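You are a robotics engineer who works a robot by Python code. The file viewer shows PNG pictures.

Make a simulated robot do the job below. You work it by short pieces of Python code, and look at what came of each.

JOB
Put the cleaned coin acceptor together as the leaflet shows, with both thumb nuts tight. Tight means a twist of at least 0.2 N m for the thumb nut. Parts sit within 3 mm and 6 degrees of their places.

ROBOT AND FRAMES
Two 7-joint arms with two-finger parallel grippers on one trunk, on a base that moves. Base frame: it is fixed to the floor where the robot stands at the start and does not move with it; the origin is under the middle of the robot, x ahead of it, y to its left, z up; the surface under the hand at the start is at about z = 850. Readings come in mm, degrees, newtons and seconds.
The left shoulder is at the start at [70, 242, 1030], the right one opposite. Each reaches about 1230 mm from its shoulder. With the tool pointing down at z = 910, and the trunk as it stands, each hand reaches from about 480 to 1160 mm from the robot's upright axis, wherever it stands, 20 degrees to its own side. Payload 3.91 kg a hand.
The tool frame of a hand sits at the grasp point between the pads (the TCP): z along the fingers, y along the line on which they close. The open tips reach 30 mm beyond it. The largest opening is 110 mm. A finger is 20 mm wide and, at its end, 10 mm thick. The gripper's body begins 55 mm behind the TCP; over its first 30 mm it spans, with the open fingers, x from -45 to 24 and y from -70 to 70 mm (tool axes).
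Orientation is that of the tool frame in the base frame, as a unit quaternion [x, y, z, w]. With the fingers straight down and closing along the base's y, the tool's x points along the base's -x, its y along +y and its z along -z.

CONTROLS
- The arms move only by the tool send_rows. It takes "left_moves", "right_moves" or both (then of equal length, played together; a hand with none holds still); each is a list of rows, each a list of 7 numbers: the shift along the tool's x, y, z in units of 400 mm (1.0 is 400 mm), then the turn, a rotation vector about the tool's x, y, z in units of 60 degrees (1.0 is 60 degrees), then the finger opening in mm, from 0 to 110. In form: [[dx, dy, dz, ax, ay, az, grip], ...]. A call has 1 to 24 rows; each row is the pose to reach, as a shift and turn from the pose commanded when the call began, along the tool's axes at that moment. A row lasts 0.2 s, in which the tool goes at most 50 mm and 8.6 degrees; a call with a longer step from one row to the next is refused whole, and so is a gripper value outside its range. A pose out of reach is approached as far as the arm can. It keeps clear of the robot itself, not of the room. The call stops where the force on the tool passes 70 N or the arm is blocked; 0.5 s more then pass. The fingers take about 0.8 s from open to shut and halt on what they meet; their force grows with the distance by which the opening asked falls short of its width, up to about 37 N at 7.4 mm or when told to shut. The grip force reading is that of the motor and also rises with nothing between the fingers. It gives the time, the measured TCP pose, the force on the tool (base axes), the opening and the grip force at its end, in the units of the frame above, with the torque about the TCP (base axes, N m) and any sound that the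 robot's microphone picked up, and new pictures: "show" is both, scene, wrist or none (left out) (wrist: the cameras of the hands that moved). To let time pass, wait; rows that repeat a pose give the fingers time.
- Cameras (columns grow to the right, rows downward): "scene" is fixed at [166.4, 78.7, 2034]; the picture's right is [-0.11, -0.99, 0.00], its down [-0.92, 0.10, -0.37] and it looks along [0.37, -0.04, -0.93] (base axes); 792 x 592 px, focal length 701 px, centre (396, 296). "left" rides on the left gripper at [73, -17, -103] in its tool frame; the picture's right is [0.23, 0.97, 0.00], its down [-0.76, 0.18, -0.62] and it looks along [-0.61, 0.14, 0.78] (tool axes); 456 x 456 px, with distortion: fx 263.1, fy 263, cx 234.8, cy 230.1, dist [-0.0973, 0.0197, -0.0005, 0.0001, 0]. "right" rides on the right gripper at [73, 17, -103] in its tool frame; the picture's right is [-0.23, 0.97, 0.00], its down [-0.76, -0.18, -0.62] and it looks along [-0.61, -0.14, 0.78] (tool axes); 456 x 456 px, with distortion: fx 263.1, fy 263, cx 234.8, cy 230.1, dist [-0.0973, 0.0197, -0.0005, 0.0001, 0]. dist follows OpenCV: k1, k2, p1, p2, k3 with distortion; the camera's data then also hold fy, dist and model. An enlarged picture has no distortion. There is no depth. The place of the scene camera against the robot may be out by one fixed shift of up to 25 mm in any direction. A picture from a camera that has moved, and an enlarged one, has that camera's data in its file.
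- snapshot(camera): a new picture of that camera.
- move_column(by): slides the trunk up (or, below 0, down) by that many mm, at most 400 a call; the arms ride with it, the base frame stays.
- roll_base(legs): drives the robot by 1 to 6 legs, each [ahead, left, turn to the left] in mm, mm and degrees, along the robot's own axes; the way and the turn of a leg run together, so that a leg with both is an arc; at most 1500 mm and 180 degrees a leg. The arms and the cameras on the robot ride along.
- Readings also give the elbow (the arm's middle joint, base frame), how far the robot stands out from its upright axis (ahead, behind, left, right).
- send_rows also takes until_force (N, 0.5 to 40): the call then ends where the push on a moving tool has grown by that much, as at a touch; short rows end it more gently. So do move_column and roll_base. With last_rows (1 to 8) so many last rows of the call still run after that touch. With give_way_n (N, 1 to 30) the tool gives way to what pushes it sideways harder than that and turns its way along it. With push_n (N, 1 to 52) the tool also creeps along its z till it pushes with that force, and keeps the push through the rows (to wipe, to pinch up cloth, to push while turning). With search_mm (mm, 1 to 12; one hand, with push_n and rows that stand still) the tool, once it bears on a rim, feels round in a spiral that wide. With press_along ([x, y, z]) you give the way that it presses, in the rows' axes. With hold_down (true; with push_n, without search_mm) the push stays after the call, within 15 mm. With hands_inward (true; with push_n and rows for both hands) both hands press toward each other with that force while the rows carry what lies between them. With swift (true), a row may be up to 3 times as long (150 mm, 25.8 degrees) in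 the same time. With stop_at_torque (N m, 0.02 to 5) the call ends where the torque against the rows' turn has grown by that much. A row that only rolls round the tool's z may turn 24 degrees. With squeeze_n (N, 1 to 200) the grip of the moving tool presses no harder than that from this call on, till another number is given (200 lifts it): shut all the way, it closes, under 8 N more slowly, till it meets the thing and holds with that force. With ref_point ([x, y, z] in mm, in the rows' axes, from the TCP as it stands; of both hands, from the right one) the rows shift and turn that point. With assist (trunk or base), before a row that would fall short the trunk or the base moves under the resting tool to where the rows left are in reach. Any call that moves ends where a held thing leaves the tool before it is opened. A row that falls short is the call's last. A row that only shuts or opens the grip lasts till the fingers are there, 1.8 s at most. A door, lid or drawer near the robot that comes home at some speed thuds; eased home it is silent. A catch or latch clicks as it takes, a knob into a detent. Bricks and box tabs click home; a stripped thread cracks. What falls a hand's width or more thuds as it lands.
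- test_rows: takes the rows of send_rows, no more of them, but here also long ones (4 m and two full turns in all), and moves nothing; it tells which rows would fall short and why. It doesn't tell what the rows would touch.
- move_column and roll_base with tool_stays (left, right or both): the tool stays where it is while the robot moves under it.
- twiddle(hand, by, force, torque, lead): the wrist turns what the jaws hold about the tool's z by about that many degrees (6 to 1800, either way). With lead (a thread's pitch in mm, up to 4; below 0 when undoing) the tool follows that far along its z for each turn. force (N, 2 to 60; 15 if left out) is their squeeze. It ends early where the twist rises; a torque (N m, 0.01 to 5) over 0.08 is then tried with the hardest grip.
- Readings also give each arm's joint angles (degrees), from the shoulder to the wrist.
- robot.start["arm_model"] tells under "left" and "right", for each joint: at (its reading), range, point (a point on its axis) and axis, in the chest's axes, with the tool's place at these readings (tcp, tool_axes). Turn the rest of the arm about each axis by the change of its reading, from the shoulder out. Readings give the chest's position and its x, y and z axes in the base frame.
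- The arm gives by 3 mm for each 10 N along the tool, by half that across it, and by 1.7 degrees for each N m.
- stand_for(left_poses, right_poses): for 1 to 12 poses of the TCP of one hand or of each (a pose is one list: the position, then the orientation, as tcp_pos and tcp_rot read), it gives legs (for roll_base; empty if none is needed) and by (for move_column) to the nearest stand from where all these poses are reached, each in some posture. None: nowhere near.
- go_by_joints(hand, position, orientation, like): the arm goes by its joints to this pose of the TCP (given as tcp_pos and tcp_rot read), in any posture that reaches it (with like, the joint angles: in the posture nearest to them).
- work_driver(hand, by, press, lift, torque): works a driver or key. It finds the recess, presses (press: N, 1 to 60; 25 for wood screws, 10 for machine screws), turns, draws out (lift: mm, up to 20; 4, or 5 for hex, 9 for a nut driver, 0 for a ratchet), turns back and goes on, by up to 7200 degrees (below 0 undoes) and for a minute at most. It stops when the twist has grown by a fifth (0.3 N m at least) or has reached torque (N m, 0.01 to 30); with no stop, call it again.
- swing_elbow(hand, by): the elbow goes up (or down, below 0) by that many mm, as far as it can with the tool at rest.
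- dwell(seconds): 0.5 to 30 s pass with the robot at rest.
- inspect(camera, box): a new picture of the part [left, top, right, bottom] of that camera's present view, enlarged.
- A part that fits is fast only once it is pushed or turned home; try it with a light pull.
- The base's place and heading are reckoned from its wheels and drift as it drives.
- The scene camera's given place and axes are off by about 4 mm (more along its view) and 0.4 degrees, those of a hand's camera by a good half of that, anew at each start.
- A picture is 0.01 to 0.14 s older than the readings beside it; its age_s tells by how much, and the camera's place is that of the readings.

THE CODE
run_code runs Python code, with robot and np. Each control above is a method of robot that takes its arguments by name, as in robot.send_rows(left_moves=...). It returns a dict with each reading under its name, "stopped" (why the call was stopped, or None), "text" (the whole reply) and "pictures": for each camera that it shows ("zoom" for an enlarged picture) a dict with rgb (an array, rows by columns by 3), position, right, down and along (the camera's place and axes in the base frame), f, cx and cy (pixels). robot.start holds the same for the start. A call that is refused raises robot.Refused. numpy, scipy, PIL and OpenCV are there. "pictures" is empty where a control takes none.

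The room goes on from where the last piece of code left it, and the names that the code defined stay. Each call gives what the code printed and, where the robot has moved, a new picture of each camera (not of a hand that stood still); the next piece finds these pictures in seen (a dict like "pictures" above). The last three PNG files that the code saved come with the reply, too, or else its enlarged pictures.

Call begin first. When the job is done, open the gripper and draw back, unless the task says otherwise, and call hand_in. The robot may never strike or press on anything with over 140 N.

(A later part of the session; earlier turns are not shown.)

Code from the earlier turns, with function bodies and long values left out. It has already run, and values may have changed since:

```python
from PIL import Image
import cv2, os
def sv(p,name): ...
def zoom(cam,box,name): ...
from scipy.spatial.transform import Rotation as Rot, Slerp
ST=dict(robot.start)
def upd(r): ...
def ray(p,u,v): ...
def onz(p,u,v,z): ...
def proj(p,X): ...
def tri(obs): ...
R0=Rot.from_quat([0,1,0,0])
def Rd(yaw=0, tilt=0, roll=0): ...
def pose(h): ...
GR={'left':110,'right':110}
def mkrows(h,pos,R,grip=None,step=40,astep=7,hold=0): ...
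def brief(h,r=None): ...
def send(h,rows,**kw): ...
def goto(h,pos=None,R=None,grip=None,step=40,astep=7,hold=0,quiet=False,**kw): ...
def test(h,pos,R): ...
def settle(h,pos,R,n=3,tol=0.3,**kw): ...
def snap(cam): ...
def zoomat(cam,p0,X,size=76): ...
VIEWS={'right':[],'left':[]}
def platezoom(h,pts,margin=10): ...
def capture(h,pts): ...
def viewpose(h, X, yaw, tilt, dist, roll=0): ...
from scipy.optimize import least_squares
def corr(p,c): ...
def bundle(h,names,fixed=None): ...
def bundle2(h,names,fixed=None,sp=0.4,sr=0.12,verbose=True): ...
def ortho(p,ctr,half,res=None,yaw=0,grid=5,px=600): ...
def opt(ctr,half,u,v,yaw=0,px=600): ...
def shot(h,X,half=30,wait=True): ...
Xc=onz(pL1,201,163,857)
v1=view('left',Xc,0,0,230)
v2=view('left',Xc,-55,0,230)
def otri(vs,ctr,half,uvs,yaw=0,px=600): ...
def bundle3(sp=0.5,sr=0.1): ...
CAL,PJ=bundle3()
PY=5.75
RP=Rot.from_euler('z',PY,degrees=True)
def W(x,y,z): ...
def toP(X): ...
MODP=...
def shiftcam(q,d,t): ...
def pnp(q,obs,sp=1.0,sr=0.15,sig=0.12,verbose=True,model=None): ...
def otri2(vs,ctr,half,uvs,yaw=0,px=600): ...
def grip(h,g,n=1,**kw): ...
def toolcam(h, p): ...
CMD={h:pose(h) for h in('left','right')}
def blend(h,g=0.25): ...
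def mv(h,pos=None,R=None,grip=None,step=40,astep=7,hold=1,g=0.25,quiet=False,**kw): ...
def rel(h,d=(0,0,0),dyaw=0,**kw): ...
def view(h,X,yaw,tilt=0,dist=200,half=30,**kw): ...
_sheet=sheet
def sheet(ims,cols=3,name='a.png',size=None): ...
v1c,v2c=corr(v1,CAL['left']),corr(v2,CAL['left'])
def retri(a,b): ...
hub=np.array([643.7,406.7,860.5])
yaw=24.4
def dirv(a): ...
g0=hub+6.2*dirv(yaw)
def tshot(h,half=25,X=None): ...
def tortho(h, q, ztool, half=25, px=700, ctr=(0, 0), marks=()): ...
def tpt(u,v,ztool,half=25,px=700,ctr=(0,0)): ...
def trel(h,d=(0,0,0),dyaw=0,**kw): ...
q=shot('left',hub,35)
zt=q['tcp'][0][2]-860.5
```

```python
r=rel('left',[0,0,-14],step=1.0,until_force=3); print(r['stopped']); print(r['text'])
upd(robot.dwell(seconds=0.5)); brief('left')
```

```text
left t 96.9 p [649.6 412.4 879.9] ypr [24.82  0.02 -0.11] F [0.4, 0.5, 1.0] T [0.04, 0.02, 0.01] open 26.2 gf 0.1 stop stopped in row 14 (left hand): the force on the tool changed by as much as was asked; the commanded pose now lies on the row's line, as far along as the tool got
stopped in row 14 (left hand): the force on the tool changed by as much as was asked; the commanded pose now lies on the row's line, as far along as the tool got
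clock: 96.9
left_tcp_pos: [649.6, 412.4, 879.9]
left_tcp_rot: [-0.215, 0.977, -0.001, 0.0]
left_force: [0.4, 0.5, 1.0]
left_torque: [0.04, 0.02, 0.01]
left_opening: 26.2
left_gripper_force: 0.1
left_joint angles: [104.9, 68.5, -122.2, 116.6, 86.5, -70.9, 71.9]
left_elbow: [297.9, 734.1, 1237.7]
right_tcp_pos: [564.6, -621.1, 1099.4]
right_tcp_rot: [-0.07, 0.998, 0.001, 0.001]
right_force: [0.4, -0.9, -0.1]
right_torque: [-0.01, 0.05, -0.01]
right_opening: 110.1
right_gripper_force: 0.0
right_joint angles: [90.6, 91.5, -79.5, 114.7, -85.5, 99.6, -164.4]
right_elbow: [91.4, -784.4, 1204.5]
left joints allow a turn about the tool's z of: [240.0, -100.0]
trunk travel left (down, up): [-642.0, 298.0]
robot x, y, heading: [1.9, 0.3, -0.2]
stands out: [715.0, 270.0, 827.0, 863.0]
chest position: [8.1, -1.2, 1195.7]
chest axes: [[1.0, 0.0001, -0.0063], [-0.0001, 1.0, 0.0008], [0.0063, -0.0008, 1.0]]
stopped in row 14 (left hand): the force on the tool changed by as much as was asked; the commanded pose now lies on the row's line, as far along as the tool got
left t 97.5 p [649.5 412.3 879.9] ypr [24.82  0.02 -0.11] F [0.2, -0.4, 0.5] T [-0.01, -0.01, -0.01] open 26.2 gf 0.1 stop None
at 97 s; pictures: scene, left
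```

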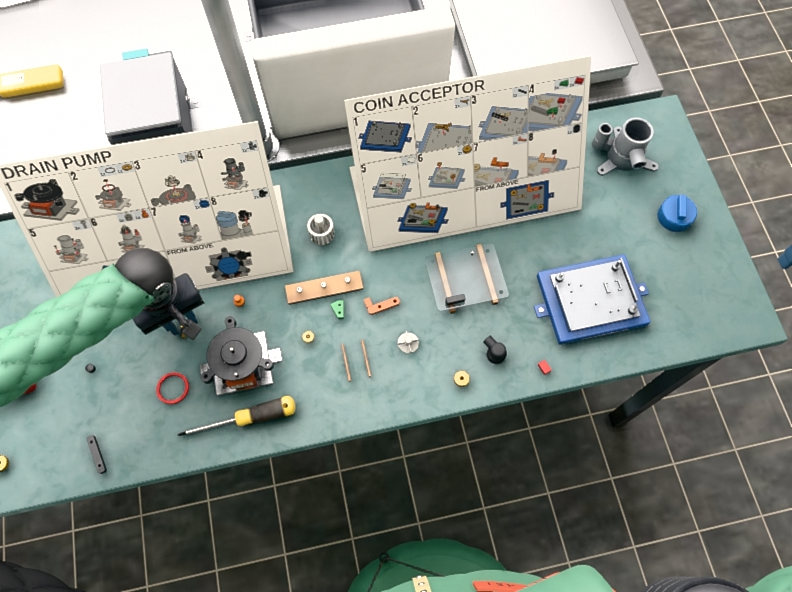

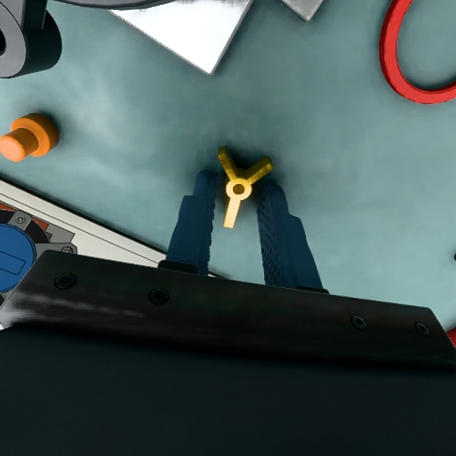

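```python
ZT=850.0
rel('left',[0,0,3.5],step=2,hold=2)
q=shot('left',hub,35); brief('left')
a=tortho('left',q,q['tcp'][0][2]-860,30,600)
Image.fromarray(a).save('a.png')
```

```text
left t 98.3 p [648.7 411.6 883.5] ypr [24.82  0.02 -0.11] F [0.0, -0.3, 0.4] T [0.01, 0.0, 0.01] open 26.2 gf 0.0 stop None
left t 98.8 p [648.7 411.6 883.6] ypr [24.82  0.02 -0.11] F [-0.3, -0.2, -0.6] T [-0.03, -0.01, 0.03] open 26.2 gf 0.1 stop None
at 99 s; pictures: scene, left, a.png
```

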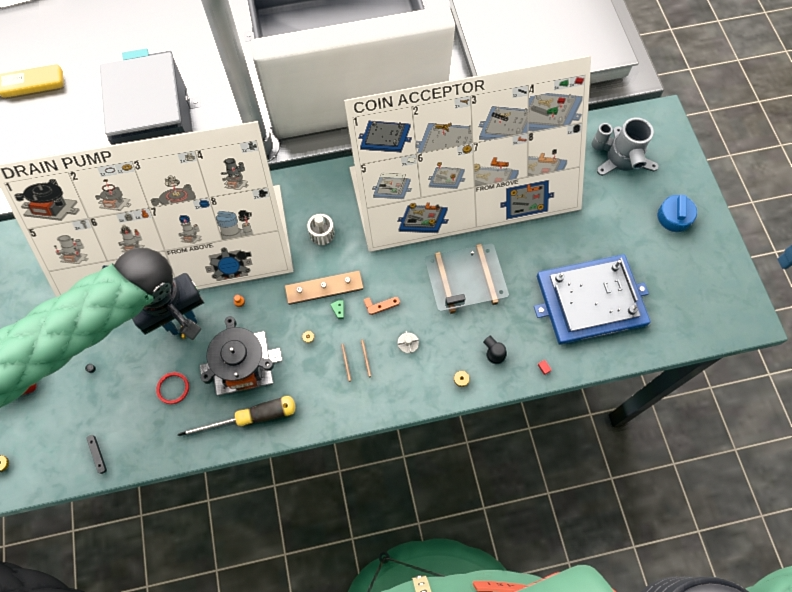

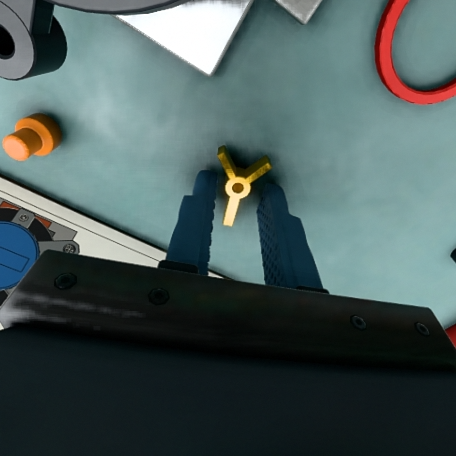

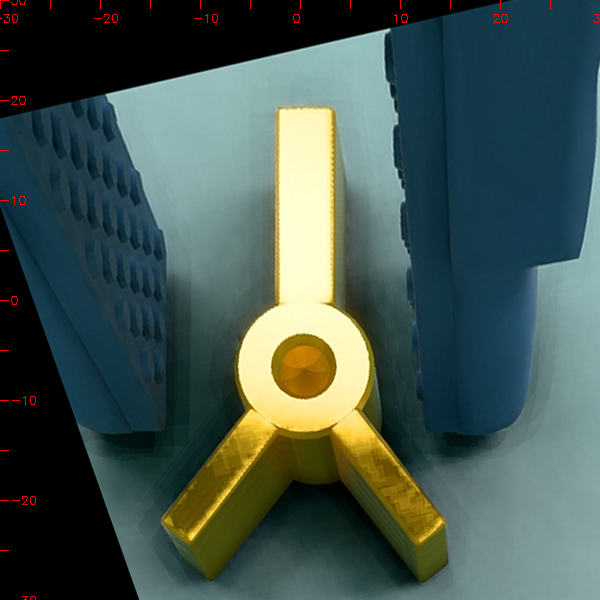

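```python
r=grip('left',0,n=3,squeeze_n=20); brief('left')
q=shot('left',hub,35); brief('left'); zc=q['tcp'][0][2]-860
a=tortho('left',q,zc,30,600)
rel('left',[0,0,25],step=10)
q=tshot('left',35); brief('left')
b=tortho('left',q,zc,30,600)
sheet([a,b],2); print(zc)
```

```text
left t 100.2 p [649.  411.8 883.6] ypr [24.71  0.31  0.19] F [0.1, -0.2, 0.6] T [-0.01, -0.03, -0.03] open 12.9 gf 18.5 stop None
left t 100.7 p [649.  411.8 883.6] ypr [24.71  0.31  0.19] F [-0.4, 0.4, -0.2] T [0.02, -0.03, 0.01] open 12.9 gf 18.1 stop None
left t 101.7 p [648.7 412.4 908.1] ypr [24.71  0.2   0.16] F [0.0, -0.8, 0.2] T [-0.01, 0.03, 0.02] open 12.9 gf 17.8 stop None
left t 102.2 p [648.6 412.3 907.7] ypr [24.71  0.31  0.19] F [0.4, -0.9, 0.4] T [0.01, 0.01, 0.0] open 12.9 gf 17.9 stop None
23.600000000000023
at 102 s; pictures: scene, left, a.png
```

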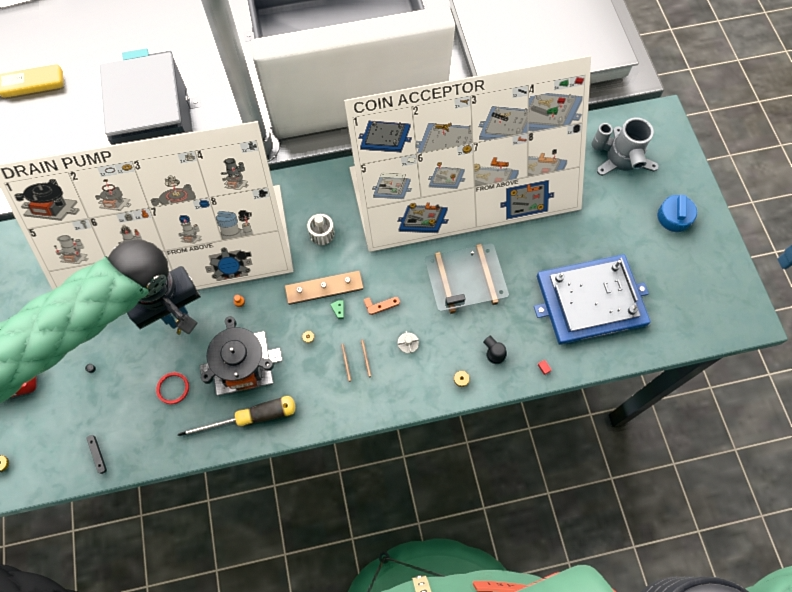

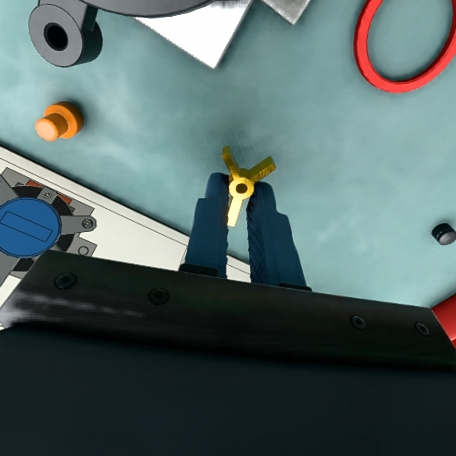

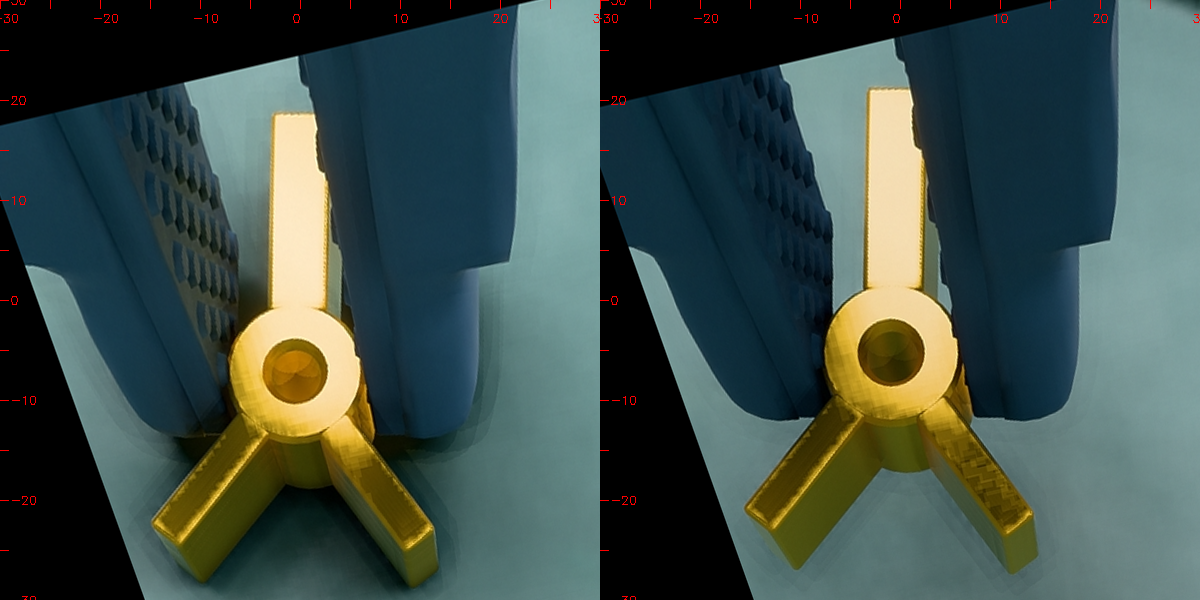

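```python
MNT={}
for h in('left','right'):
    L=[toolcam(h,v) for v in VIEWS[h]]
    print(h,np.array([l['position'] for l in L]).T)
    pos=np.median([l['position'] for l in L],0)
    Rm=Rot.from_matrix([np.array([l['right'],l['down'],l['along']]).T for l in L]).mean()
    MNT[h]=(pos,Rm); print(pos,Rm.as_matrix().T.round(4).tolist())
r=robot.inspect(camera='left',box=[200,140,290,230]); print(r.keys()); print(r['text'])
print(q['position'],r['pictures']['zoom']['position'],corr(r['pictures']['zoom'],CAL['left'])['position'],q['tcp'][0],q['age_s'])
upd(robot.dwell(seconds=1)); brief('left')
r=robot.inspect(camera='left',box=[200,140,290,230]);print(r['pictures']['zoom']['position'])
print(pose('left')[0]+pose('left')[1].apply(MNT['left'][0]))
```

```text
left [[  73.74   73.07   72.51   73.35   73.44   73.68   73.14   74.05   72.24]
 [ -18.29  -18.11  -16.83  -18.35  -16.49  -15.95  -16.17  -16.06  -17.89]
 [-103.88 -101.96 -103.48 -103.54 -102.49 -103.48 -102.96 -103.14 -102.54]]
[  73.35  -16.83 -103.14] [[0.2276, 0.9737, -0.0002], [-0.7612, 0.1778, -0.6237], [-0.6073, 0.1421, 0.7817]]
right [[  73.3    72.72   72.33   73.44   72.74   72.45   71.8    74.23]
 [  18.04   17.71   16.31   18.33   17.25   17.41   16.95   16.  ]
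 [-103.9  -103.68 -101.63 -102.71 -101.67 -103.07 -103.66 -102.56]]
[  72.73   17.33 -102.89] [[-0.2273, 0.9738, 0.0006], [-0.7616, -0.1774, -0.6233], [-0.6069, -0.1422, 0.782]]
dict_keys(['stopped', 'text', '4.99 times; it has an f, cx and cy of its own', 'pictures'])
4.99 times; it has an f, cx and cy of its own
[ 589.36  363.2  1009.92] [ 590.   366.2 1012.1] [ 589.36  363.2  1009.92] [648.6 412.3 907.7] 0.03
left t 103.2 p [648.6 412.4 907.6] ypr [24.71  0.31  0.19] F [-0.3, 0.7, 0.8] T [0.01, -0.01, 0.03] open 12.9 gf 17.8 stop None
[ 590.   366.2 1012. ]
[ 589.65  366.38 1011.08]
at 103 s; pictures: scene, 200_zoom.png, 202_zoom.png
```

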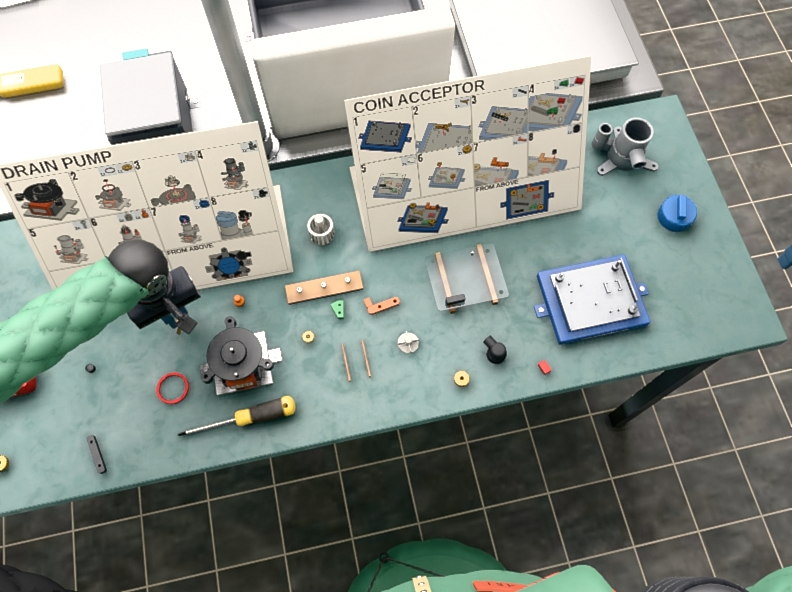

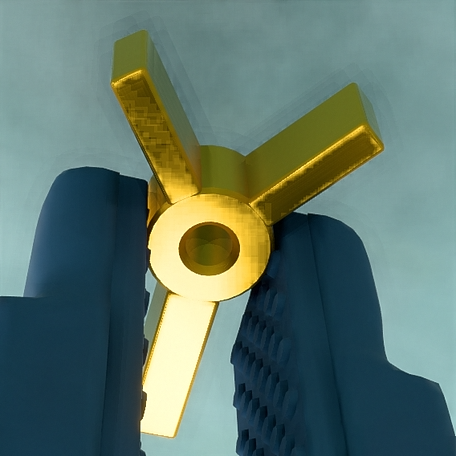

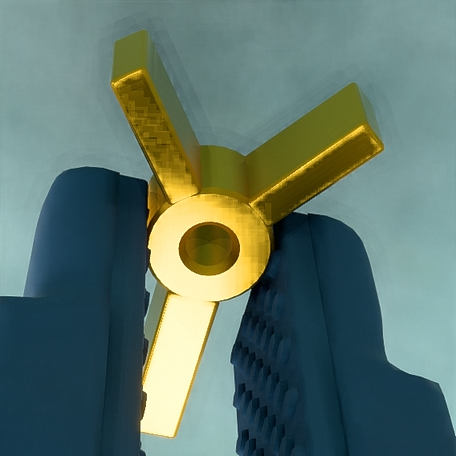

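```python
TC={}
for h,s in(('left',1),('right',-1)):
    base=dict(position=np.array([73,-17.*s,-103]),right=np.array([0.2274*s,0.9738,0]),down=np.array([-0.7614,0.1778*s,-0.6235]),along=np.array([-0.6072,0.1418*s,0.7818]))
    TC[h]=corr(base,CAL[h])
def toolcam(h,p):
    q=dict(p); q.update(TC[h]); return q
def camR(q): return Rot.from_matrix(np.array([q['right'],q['down'],q['along']]).T)
def tool_from_cam(h,q):
    R=camR(q)*camR(TC[h]).inv(); return q['position']-R.apply(TC[h]['position']),R
def cam_from_tool(h,q,t,R):
    o=dict(q); o['position']=t+R.apply(TC[h]['position'])
    for k in('right','down','along'): o[k]=R.apply(TC[h][k])
    o['tcp']=(t,R); return o
def fuse(h,z):
    q=corr(z,CAL[h]); t1,R1=tool_from_cam(h,q); t2,R2=pose(h)
    return cam_from_tool(h,z,(t1+t2)/2,Rot.concatenate([R1,R2]).mean())
def shot(h,X,half=30,wait=True):
    if wait: upd(robot.dwell(seconds=0.5))
    pts=[np.array(X)+[a*half,b*half,0] for a,b in((1,0),(-1,0),(0,1),(0,-1))]
    return fuse(h,platezoom(h,pts,margin=3))
def boxshot(h,box): return fuse(h,robot.inspect(camera=h,box=box)['pictures']['zoom'])
q=boxshot('left',[200,140,290,230])
def intool(h,q,u,v,z): return onz(toolcam(h,q),u,v,z)
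Hc=intool('left',q,209,249,23.6); Tc=intool('left',q,162,435,23.6)
print(Hc,intool('left',q,177,437,23.6),intool('left',q,113,83,23.6),intool('left',q,383,149,23.6))
Image.fromarray(tortho('left',q,23.6,30,600)).save('a.png')
mv('left',[640,400,1030],Rd(24.4))
mv('left',[600,100,1030],Rd(60))
def target(h,loc,X,yaw):
    R=Rd(yaw); return np.array(X)-R.apply(loc),R
pos,R=target('left',Hc,W(0,0,890+60),PY+90)
print(pos); test('left',pos,R)
mv('left',[pos[0],pos[1],1030],R); print(ST['left_elbow'],ST['left_joint angles'])
mv('left',pos,R); print(ST['left_elbow'],ST['left_joint angles'])
```

```text
[ 6.05  0.52 23.6 ] [-19.83   3.04  23.6 ] [ 22.07 -13.31  23.6 ] [21.43 15.04 23.6 ]
left t 104.6 p [ 639.3  397.5 1029.5] ypr [24.24 -0.02  0.11] F [-0.2, -0.1, -0.1] T [0.01, 0.0, -0.01] open 12.9 gf 17.9 stop None
left t 106.8 p [ 600.3   97.9 1030.1] ypr [59.85  0.04  0.16] F [0.1, -0.2, -0.1] T [-0.02, 0.0, -0.02] open 12.9 gf 18.6 stop None
[ 630.36 -304.38  973.6 ]
every row is in reach
left t 109.7 p [ 630.6 -303.2 1028.4] ypr [95.75  0.08 -0.08] F [-0.1, -0.5, -1.1] T [-0.02, -0.01, 0.02] open 12.9 gf 18.1 stop None
[502.7, 108.0, 1493.7] [126.7, -11.0, -124.9, 92.7, 132.9, -54.1, 173.3]
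left t 110.8 p [ 629.3 -304.2  971.3] ypr [95.59 -0.08  0.08] F [0.8, 0.0, 0.1] T [-0.03, 0.02, 0.0] open 12.9 gf 17.7 stop None
[507.7, 83.4, 1473.4] [124.9, -14.0, -129.1, 92.9, 133.3, -49.0, 173.2]
at 111 s; pictures: scene, left, a.png
```

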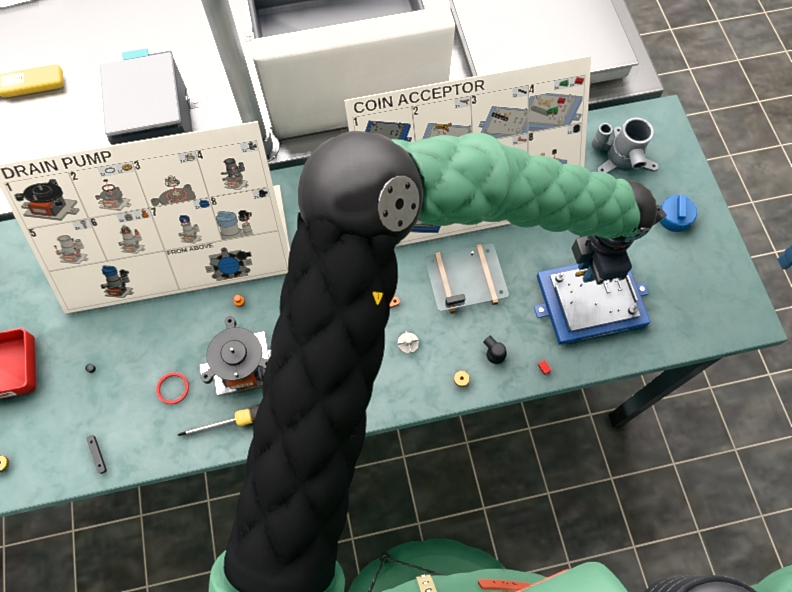

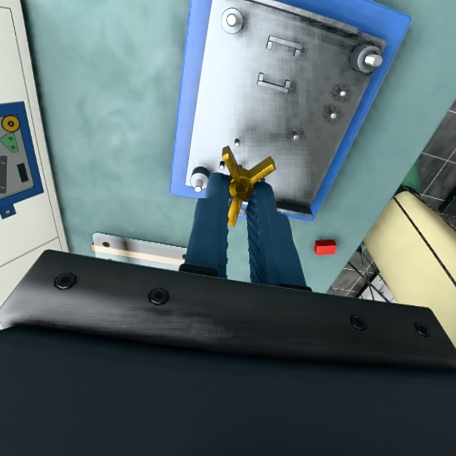

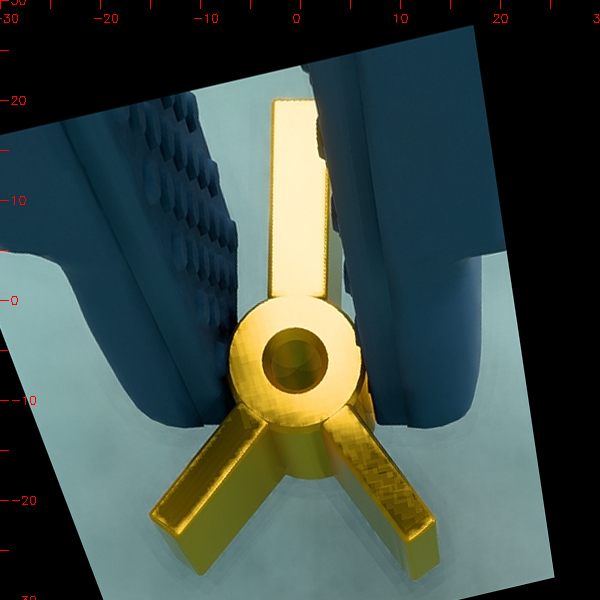

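```python
MODP.update(pkTL=(-3.65,-41.65,885),pkBL=(-24.6,-41.65,885),pkTR=(-3.65,-70.5,885),pkBR=(-24.6,-70.5,885))
MOD={k:W(*v) for k,v in MODP.items()}
pos,R=target('left',Hc,W(0,0,915),PY+90); mv('left',pos,R,step=20)
pos,R=target('left',Hc,W(0,0,902),PY+90); mv('left',pos,R,step=5,until_force=4)
def crops(h,keys,half=4,px=240,model=None):
    # one enlarged picture for each landmark, flattened at its height and centred on where it is expected
    model=model or MOD
    upd(robot.dwell(seconds=0.5)); p0=fuse(h,snap(h)); out={}; ims=[]
    for k in keys:
        u,v=proj(p0,model[k])
        if not(0<u<456 and 0<v<456): print(k,'out'); continue
        z=zoomat(h,p0,model[k]); z=cam_from_tool(h,z,*p0['tcp']); out[k]=z
        im=ortho(z,model[k],half,yaw=PY,grid=0,px=px); cv2.putText(im,k,(2,12),0,0.45,(255,255,0),1)
        c=px//2; cv2.line(im,(c-5,c),(c+5,c),(255,0,0),1); cv2.line(im,(c,c-5),(c,c+5),(255,0,0),1)
        ims.append(im)
    sheet(ims,4,'a.png'); return out
CR=crops('left',['rail2','green1','green2','post','studBR','pkTL','pkBL','pkBR','rail1','studTL'])
```

```text
left t 111.7 p [ 629.1 -304.8  937.7] ypr [95.59 -0.08  0.08] F [-0.4, 0.3, 0.1] T [-0.07, 0.0, -0.04] open 12.9 gf 18.3 stop None
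left t 113.5 p [ 628.6 -303.3  924.6] ypr [95.59 -0.25  0.07] F [0.3, -0.7, -0.8] T [-0.03, -0.01, 0.04] open 12.9 gf 17.6 stop None
at 114 s; pictures: scene, left, a.png
```

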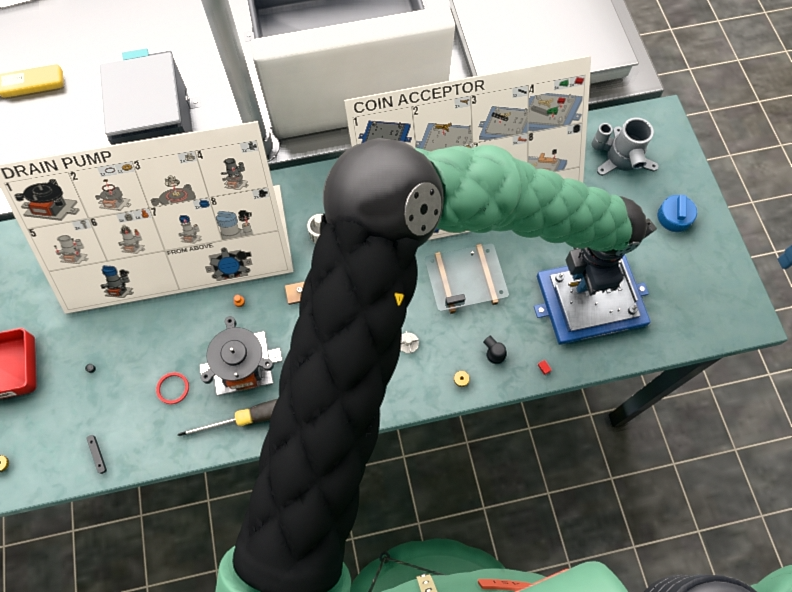

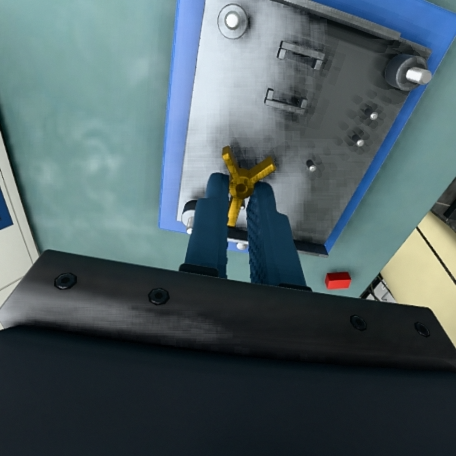

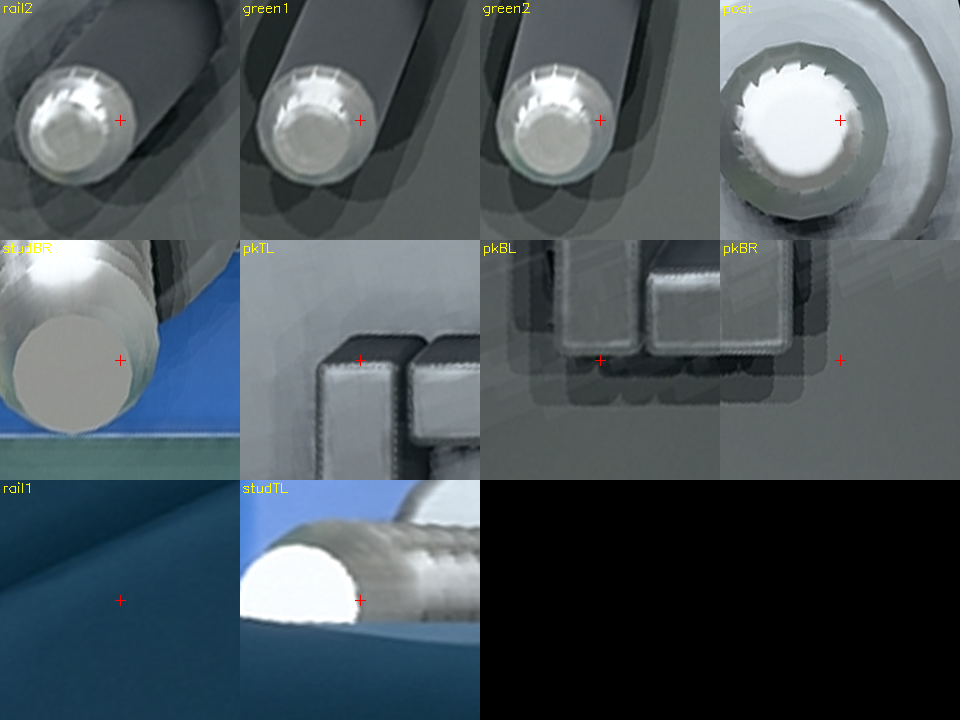

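```python
def solve(h,CR,clicks,half=4,px=240,sp=1.2,sr=0.15,sig=0.15,model=None):
    model=model or MOD
    obs={}
    for k,(u,v) in clicks.items():
        X=opt(model[k],half,u%px,v%px,PY,px); obs[k]=proj(CR[k],X)
    t,R=next(iter(CR.values()))['tcp']
    def res(d):
        e=[]
        for k,uv in obs.items():
            o=shiftcam(CR[k],d,t); e.append((proj(o,model[k])-uv)*((model[k]-o['position'])@o['along'])/o['f']/sig)
        return np.r_[np.ravel(e),d[:3]/sp,d[3:]/sr]
    s=least_squares(res,np.zeros(6)); d=s.x
    print('d',d,'res',(s.fun[:-6]*sig).round(2))
    return t+d[:3],Rot.from_rotvec(np.radians(d[3:]))*R
tt,RR=solve('left',CR,dict(rail2=(70,131),green1=(311,135),green2=(552,137),post=(797,124),studBR=(73,374),pkTL=(318,362),pkBL=(561,355),pkBR=(790,354),studTL=(298,604)))
q=boxshot('left',[200,140,290,230]); Image.fromarray(tortho('left',q,23.6,30,600)).save('a.png')
print('hub bottom',toP(tt+RR.apply(Hc+[0,0,10])),'tail',toP(tt+RR.apply([-19.8,0.3,33.6])))
```

```text
d [ 0.2  -1.42 -0.52 -0.06 -0.03 -0.02] res [-0.1  -0.01 -0.14 -0.08 -0.19 -0.13 -0.12  0.01 -0.02 -0.18 -0.01  0.21  0.22  0.37  0.42 -0.12 -0.07 -0.11]
hub bottom [ -1.25  -0.65 890.6 ] tail [ -0.95  25.2  890.67]
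at 114 s; pictures: a.png
```

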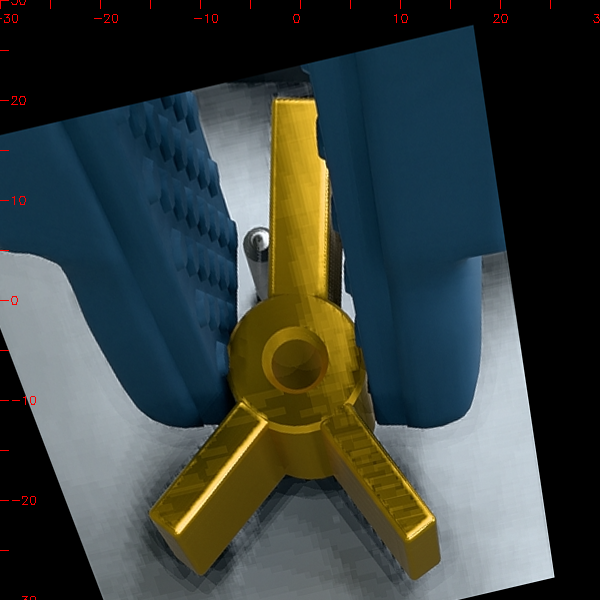

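```python
def mktemplates(CR,clicks,half=4,px=240,model=None):
    model=model or MOD; T={}
    for k,(u,v) in clicks.items():
        X=opt(model[k],half,u%px,v%px,PY,px)
        T[k]=cv2.cvtColor(ortho(CR[k],X,2.5,yaw=PY,grid=0,px=100),cv2.COLOR_RGB2GRAY)
    return T
def autosolve(h,T,model=None,show=True,**kw):
    model=model or MOD
    CR=crops(h,list(T),model=model); clicks={}; sc=[]
    for k in CR:
        im=cv2.cvtColor(ortho(CR[k],model[k],6,yaw=PY,grid=0,px=240),cv2.COLOR_RGB2GRAY)
        m=cv2.matchTemplate(im,T[k],cv2.TM_CCOEFF_NORMED); _,s,_,(x,y)=cv2.minMaxLoc(m); sc.append(round(s,2))
        if s>0.6: clicks[k]=(x+49.5,y+49.5)
    print('scores',sc)
    if not show: os.remove('a.png')
    return solve(h,CR,clicks,half=6,model=model,**kw)
TP=mktemplates(CR,dict(rail2=(70,131),green1=(311,135),green2=(552,137),post=(797,124),studBR=(73,374),pkTL=(318,362)))
rel('left',RP.apply([1.25,0.65,-1.0]),hold=2)
tt,RR=autosolve('left',TP)
print('hub bottom',toP(tt+RR.apply(Hc+[0,0,10])),'tail',toP(tt+RR.apply([-19.8,0.3,33.6])))
```

```text
left t 114.6 p [ 631.4 -303.7  922.6] ypr [95.59 -0.25  0.07] F [-0.6, 0.5, 0.1] T [0.05, -0.02, -0.02] open 12.9 gf 18.3 stop None
scores [0.99, 0.99, 0.99, 0.99, 0.91, 0.97]
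d [-0.59 -0.34  0.58  0.01 -0.04  0.03] res [-0.08  0.01 -0.06 -0.04 -0.1  -0.04 -0.01 -0.03  0.11 -0.05  0.15  0.16]
hub bottom [  0.16   0.19 889.83] tail [  0.43  26.04 889.91]
at 115 s; pictures: scene, a.png
```

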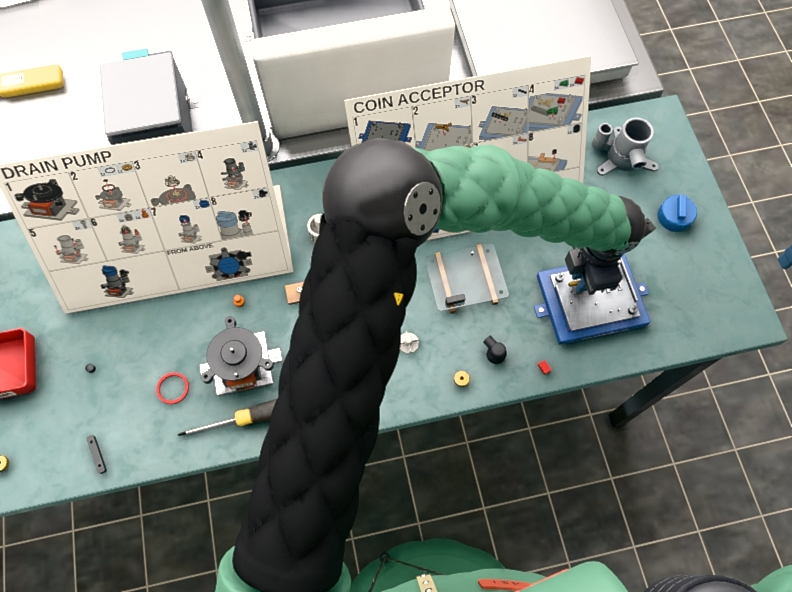

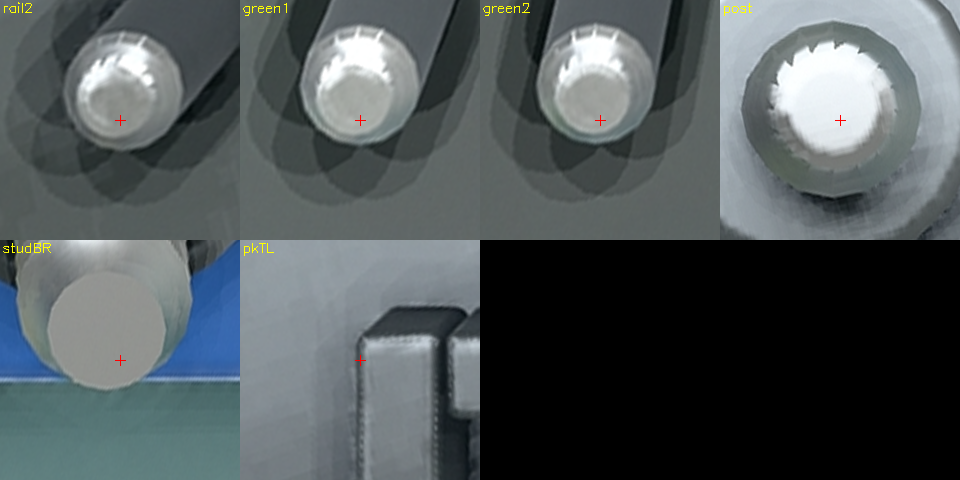

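```python
r=rel('left',RP.apply([-0.15,-0.15,-13]),step=0.7,until_force=4)
tt,RR=autosolve('left',TP,show=False); brief('left')
print('hub bottom',toP(tt+RR.apply(Hc+[0,0,10])),'tail',toP(tt+RR.apply([-19.8,0.3,33.6])))
q=boxshot('left',[200,140,290,230]); Image.fromarray(tortho('left',q,23.6,30,600)).save('b.png')
```

```text
left t 117.3 p [ 631.7 -303.3  918.5] ypr [95.59 -0.25  0.07] F [-0.3, 0.2, 0.2] T [0.01, -0.03, 0.0] open 12.9 gf 17.2 stop stopped in row 8 (left hand): the force on the tool changed by as much as was asked; the commanded pose now lies on the row's line, as far along as the tool got
scores [0.98, 0.99, 0.99, 0.97, 0.91, 0.91]
d [-1.07 -0.49  0.35  0.01 -0.05  0.02] res [-0.08 -0.   -0.08 -0.05 -0.09 -0.01  0.02 -0.02  0.12 -0.08  0.13  0.16]
left t 117.8 p [ 631.7 -303.2  918.5] ypr [95.59 -0.25  0.07] F [-0.8, -0.4, -0.7] T [0.01, 0.0, 0.05] open 12.9 gf 18.3 stop None
hub bottom [  0.34   0.45 885.3 ] tail [  0.59  26.3  885.4 ]
at 118 s; pictures: scene, left, b.png
```

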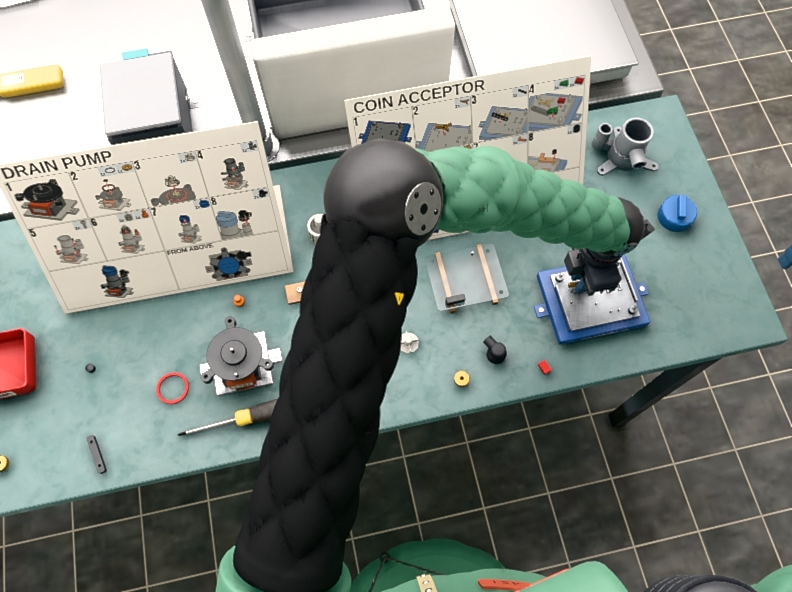

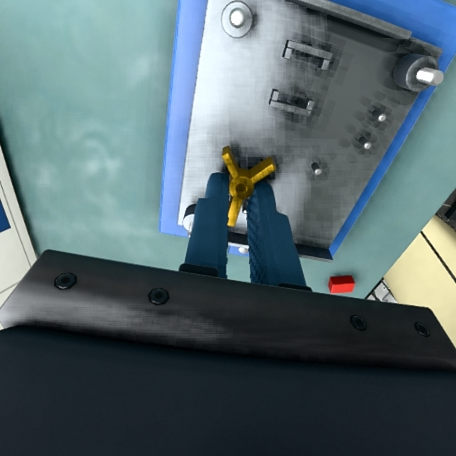

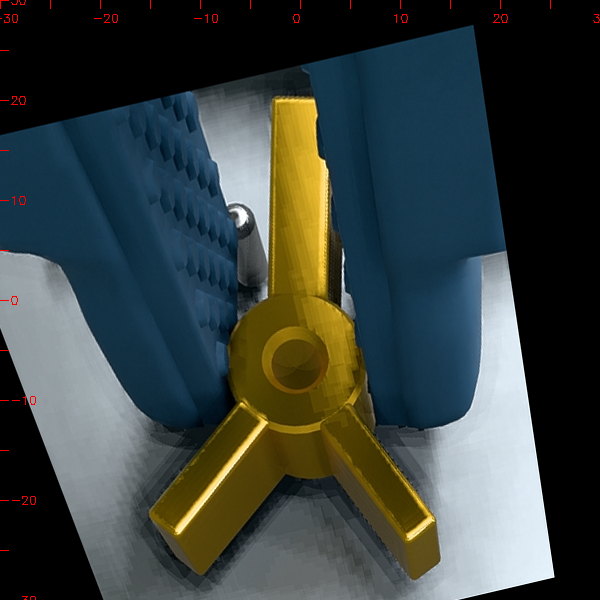

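```python
r=rel('left',[0,0,-8],step=0.5,until_force=6)
tt,RR=autosolve('left',TP,show=False); brief('left')
print('hub bottom',toP(tt+RR.apply(Hc+[0,0,10])),'tail',toP(tt+RR.apply([-19.8,0.3,33.6])))
q=boxshot('left',[200,140,290,230]); Image.fromarray(tortho('left',q,23.6,30,600)).save('b.png')
```

```text
left t 121.3 p [ 630.3 -304.6  912.9] ypr [95.59 -0.25  0.07] F [-0.4, 1.4, -0.4] T [0.05, 0.04, -0.04] open 12.9 gf 18.0 stop None
scores [0.98, 0.99, 0.99, 0.98, 0.89, 0.94]
d [-0.03  0.06 -0.76  0.08 -0.08  0.01] res [-0.08  0.01 -0.09 -0.01 -0.12 -0.03  0.06 -0.04  0.09 -0.12  0.14  0.18]
left t 121.8 p [ 630.3 -304.7  912.8] ypr [95.59 -0.25  0.23] F [-1.9, 2.9, -0.2] T [0.05, 0.02, -0.01] open 12.9 gf 18.3 stop None
hub bottom [ -0.16   0.53 878.75] tail [  0.11  26.38 878.88]
at 122 s; pictures: scene, left, b.png
```

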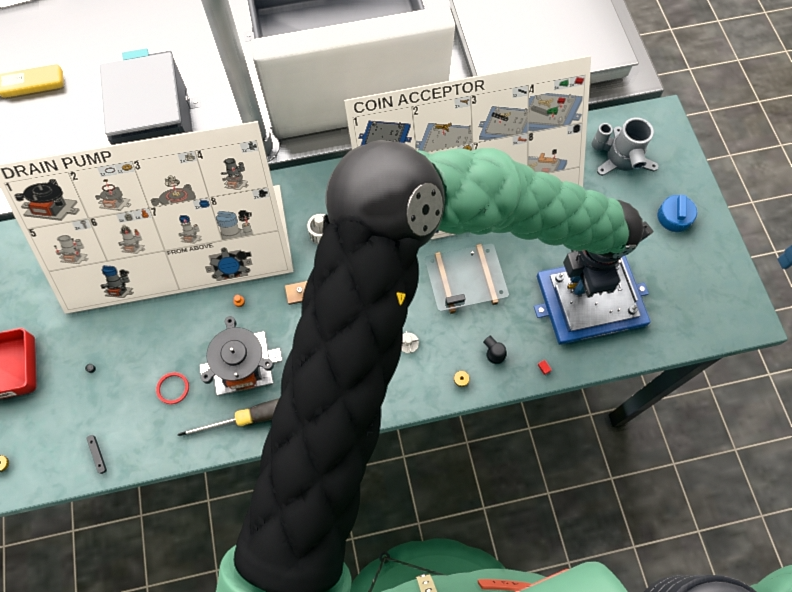

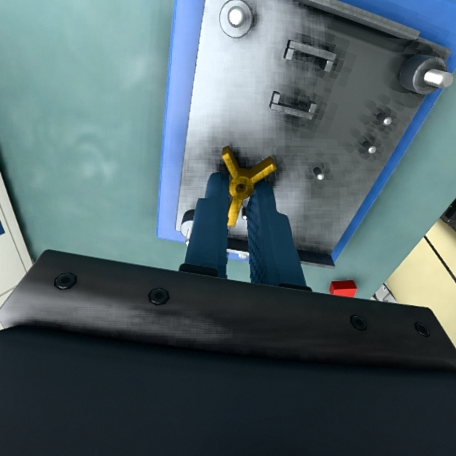

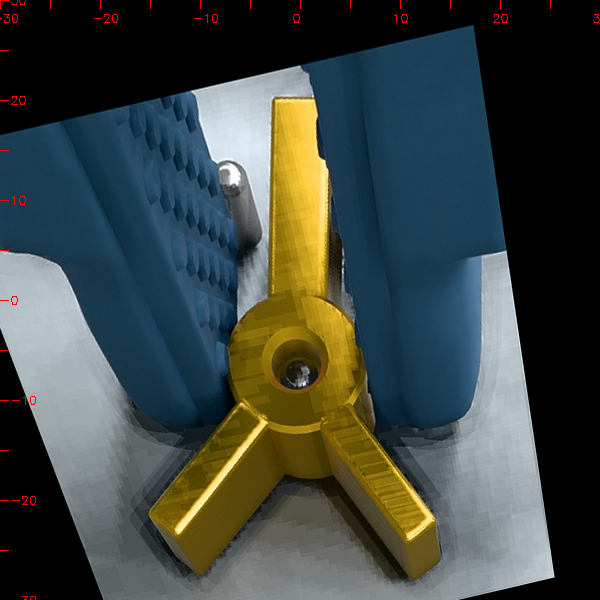

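```python
r=rel('left',[-0.2,0.3,-3],step=0.4,until_force=4)
tt,RR=autosolve('left',TP,show=False); brief('left')
print('hub bottom',toP(tt+RR.apply(Hc+[0,0,10])))
q=boxshot('left',[200,140,290,230]); Image.fromarray(tortho('left',q,23.6,30,600)).save('b.png')
```

```text
left t 124.2 p [ 631.  -303.7  911.3] ypr [95.59 -0.17  0.15] F [-0.7, 1.3, -0.3] T [0.02, 0.01, -0.01] open 12.9 gf 17.6 stop stopped in row 9 (left hand): the force on the tool changed by as much as was asked; the commanded pose now lies on the row's line, as far along as the tool got
scores [0.97, 0.99, 0.99, 0.97, 0.87, 0.9]
d [-0.13 -0.59  0.13  0.03 -0.06  0.04] res [-0.08 -0.01 -0.1  -0.03 -0.09 -0.03  0.02 -0.04  0.11 -0.09  0.15  0.2 ]
left t 124.8 p [ 630.9 -303.7  911.4] ypr [95.59 -0.17  0.15] F [-0.1, 0.8, 0.4] T [0.02, -0.03, -0.01] open 12.9 gf 17.8 stop None
hub bottom [ -0.41   0.48 877.66]
at 125 s; pictures: scene, b.png
```

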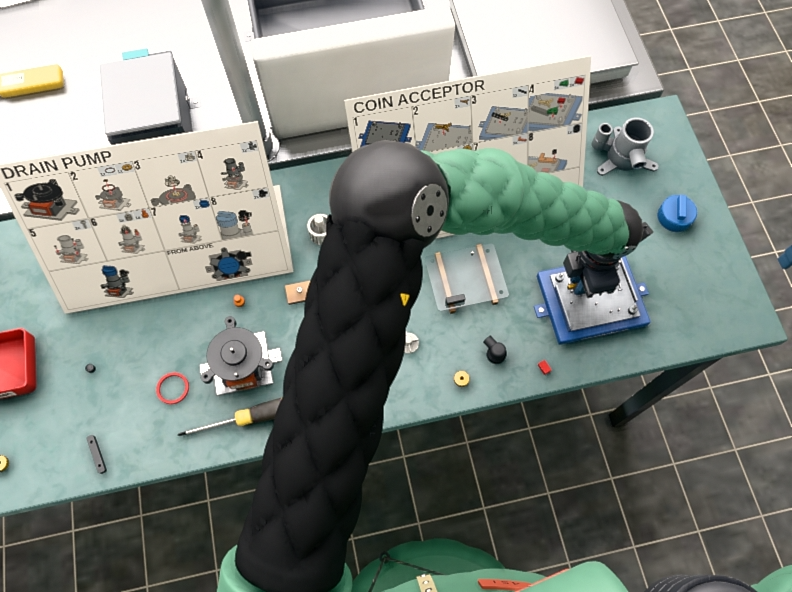

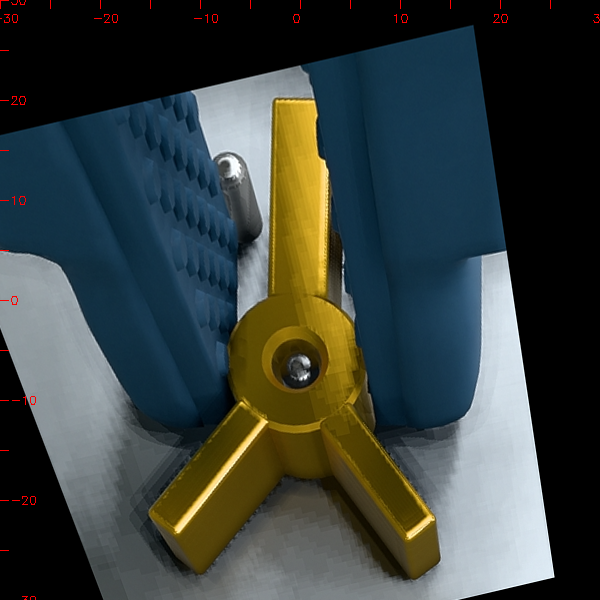

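```python
r=rel('left',[0,0,-2],step=0.4,hold=3); brief('left')
tt,RR=autosolve('left',TP,show=False); brief('left')
print('hub bottom',toP(tt+RR.apply(Hc+[0,0,10])))
q=boxshot('left',[200,140,290,230]); a=tortho('left',q,23.6,30,600)
rel('left',[0,0,1.5],step=1)
grip('left',19,n=3); brief('left')
rel('left',[0,0,12],step=4)
rel('left',[0,0,45],step=15)
grip('left',60)
q=shot('left',W(0,0,888),35)
sheet([a,ortho(q,W(0,0,888),30,yaw=PY)],2,'b.png')
```

```text
left t 126.4 p [ 631.  -303.7  911.2] ypr [95.59 -0.08  0.08] F [-0.9, 1.9, 4.7] T [0.05, 0.01, -0.01] open 12.9 gf 18.1 stop None
left t 126.4 p [ 631.  -303.7  911.2] ypr [95.59 -0.08  0.08] F [-0.9, 1.9, 4.7] T [0.05, 0.01, -0.01] open 12.9 gf 18.1 stop None
scores [0.98, 0.99, 0.99, 0.99, 0.86, 0.95]
d [-0.15 -0.59  0.14  0.04 -0.05  0.04] res [-0.06 -0.01 -0.07 -0.03 -0.11 -0.03  0.01 -0.05  0.1  -0.08  0.13  0.19]
left t 126.9 p [ 631.  -303.7  911.2] ypr [95.59 -0.08  0.08] F [-0.4, -0.3, 5.0] T [-0.03, 0.01, 0.03] open 12.9 gf 18.1 stop None
hub bottom [ -0.36   0.45 877.49]
left t 127.6 p [ 631.  -303.7  911.2] ypr [95.59 -0.08  0.08] F [-0.2, 0.3, 1.3] T [0.01, 0.05, -0.03] open 12.9 gf 18.4 stop None
left t 129.4 p [ 630.4 -304.5  911.2] ypr [95.59 -0.24 -0.09] F [0.6, 0.2, 0.6] T [-0.03, 0.0, -0.07] open 19.2 gf 0.1 stop None
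left t 130.4 p [ 629.7 -304.5  922.2] ypr [95.59 -0.23 -0.25] F [0.5, -0.5, 0.4] T [0.02, -0.01, -0.03] open 19.2 gf 0.0 stop None
left t 131.5 p [ 630.7 -306.3  967.5] ypr [95.59 -0.24 -0.09] F [0.1, -0.4, 0.2] T [0.0, -0.01, 0.0] open 19.2 gf 0.1 stop None
at 133 s; pictures: scene, left, b.png
```

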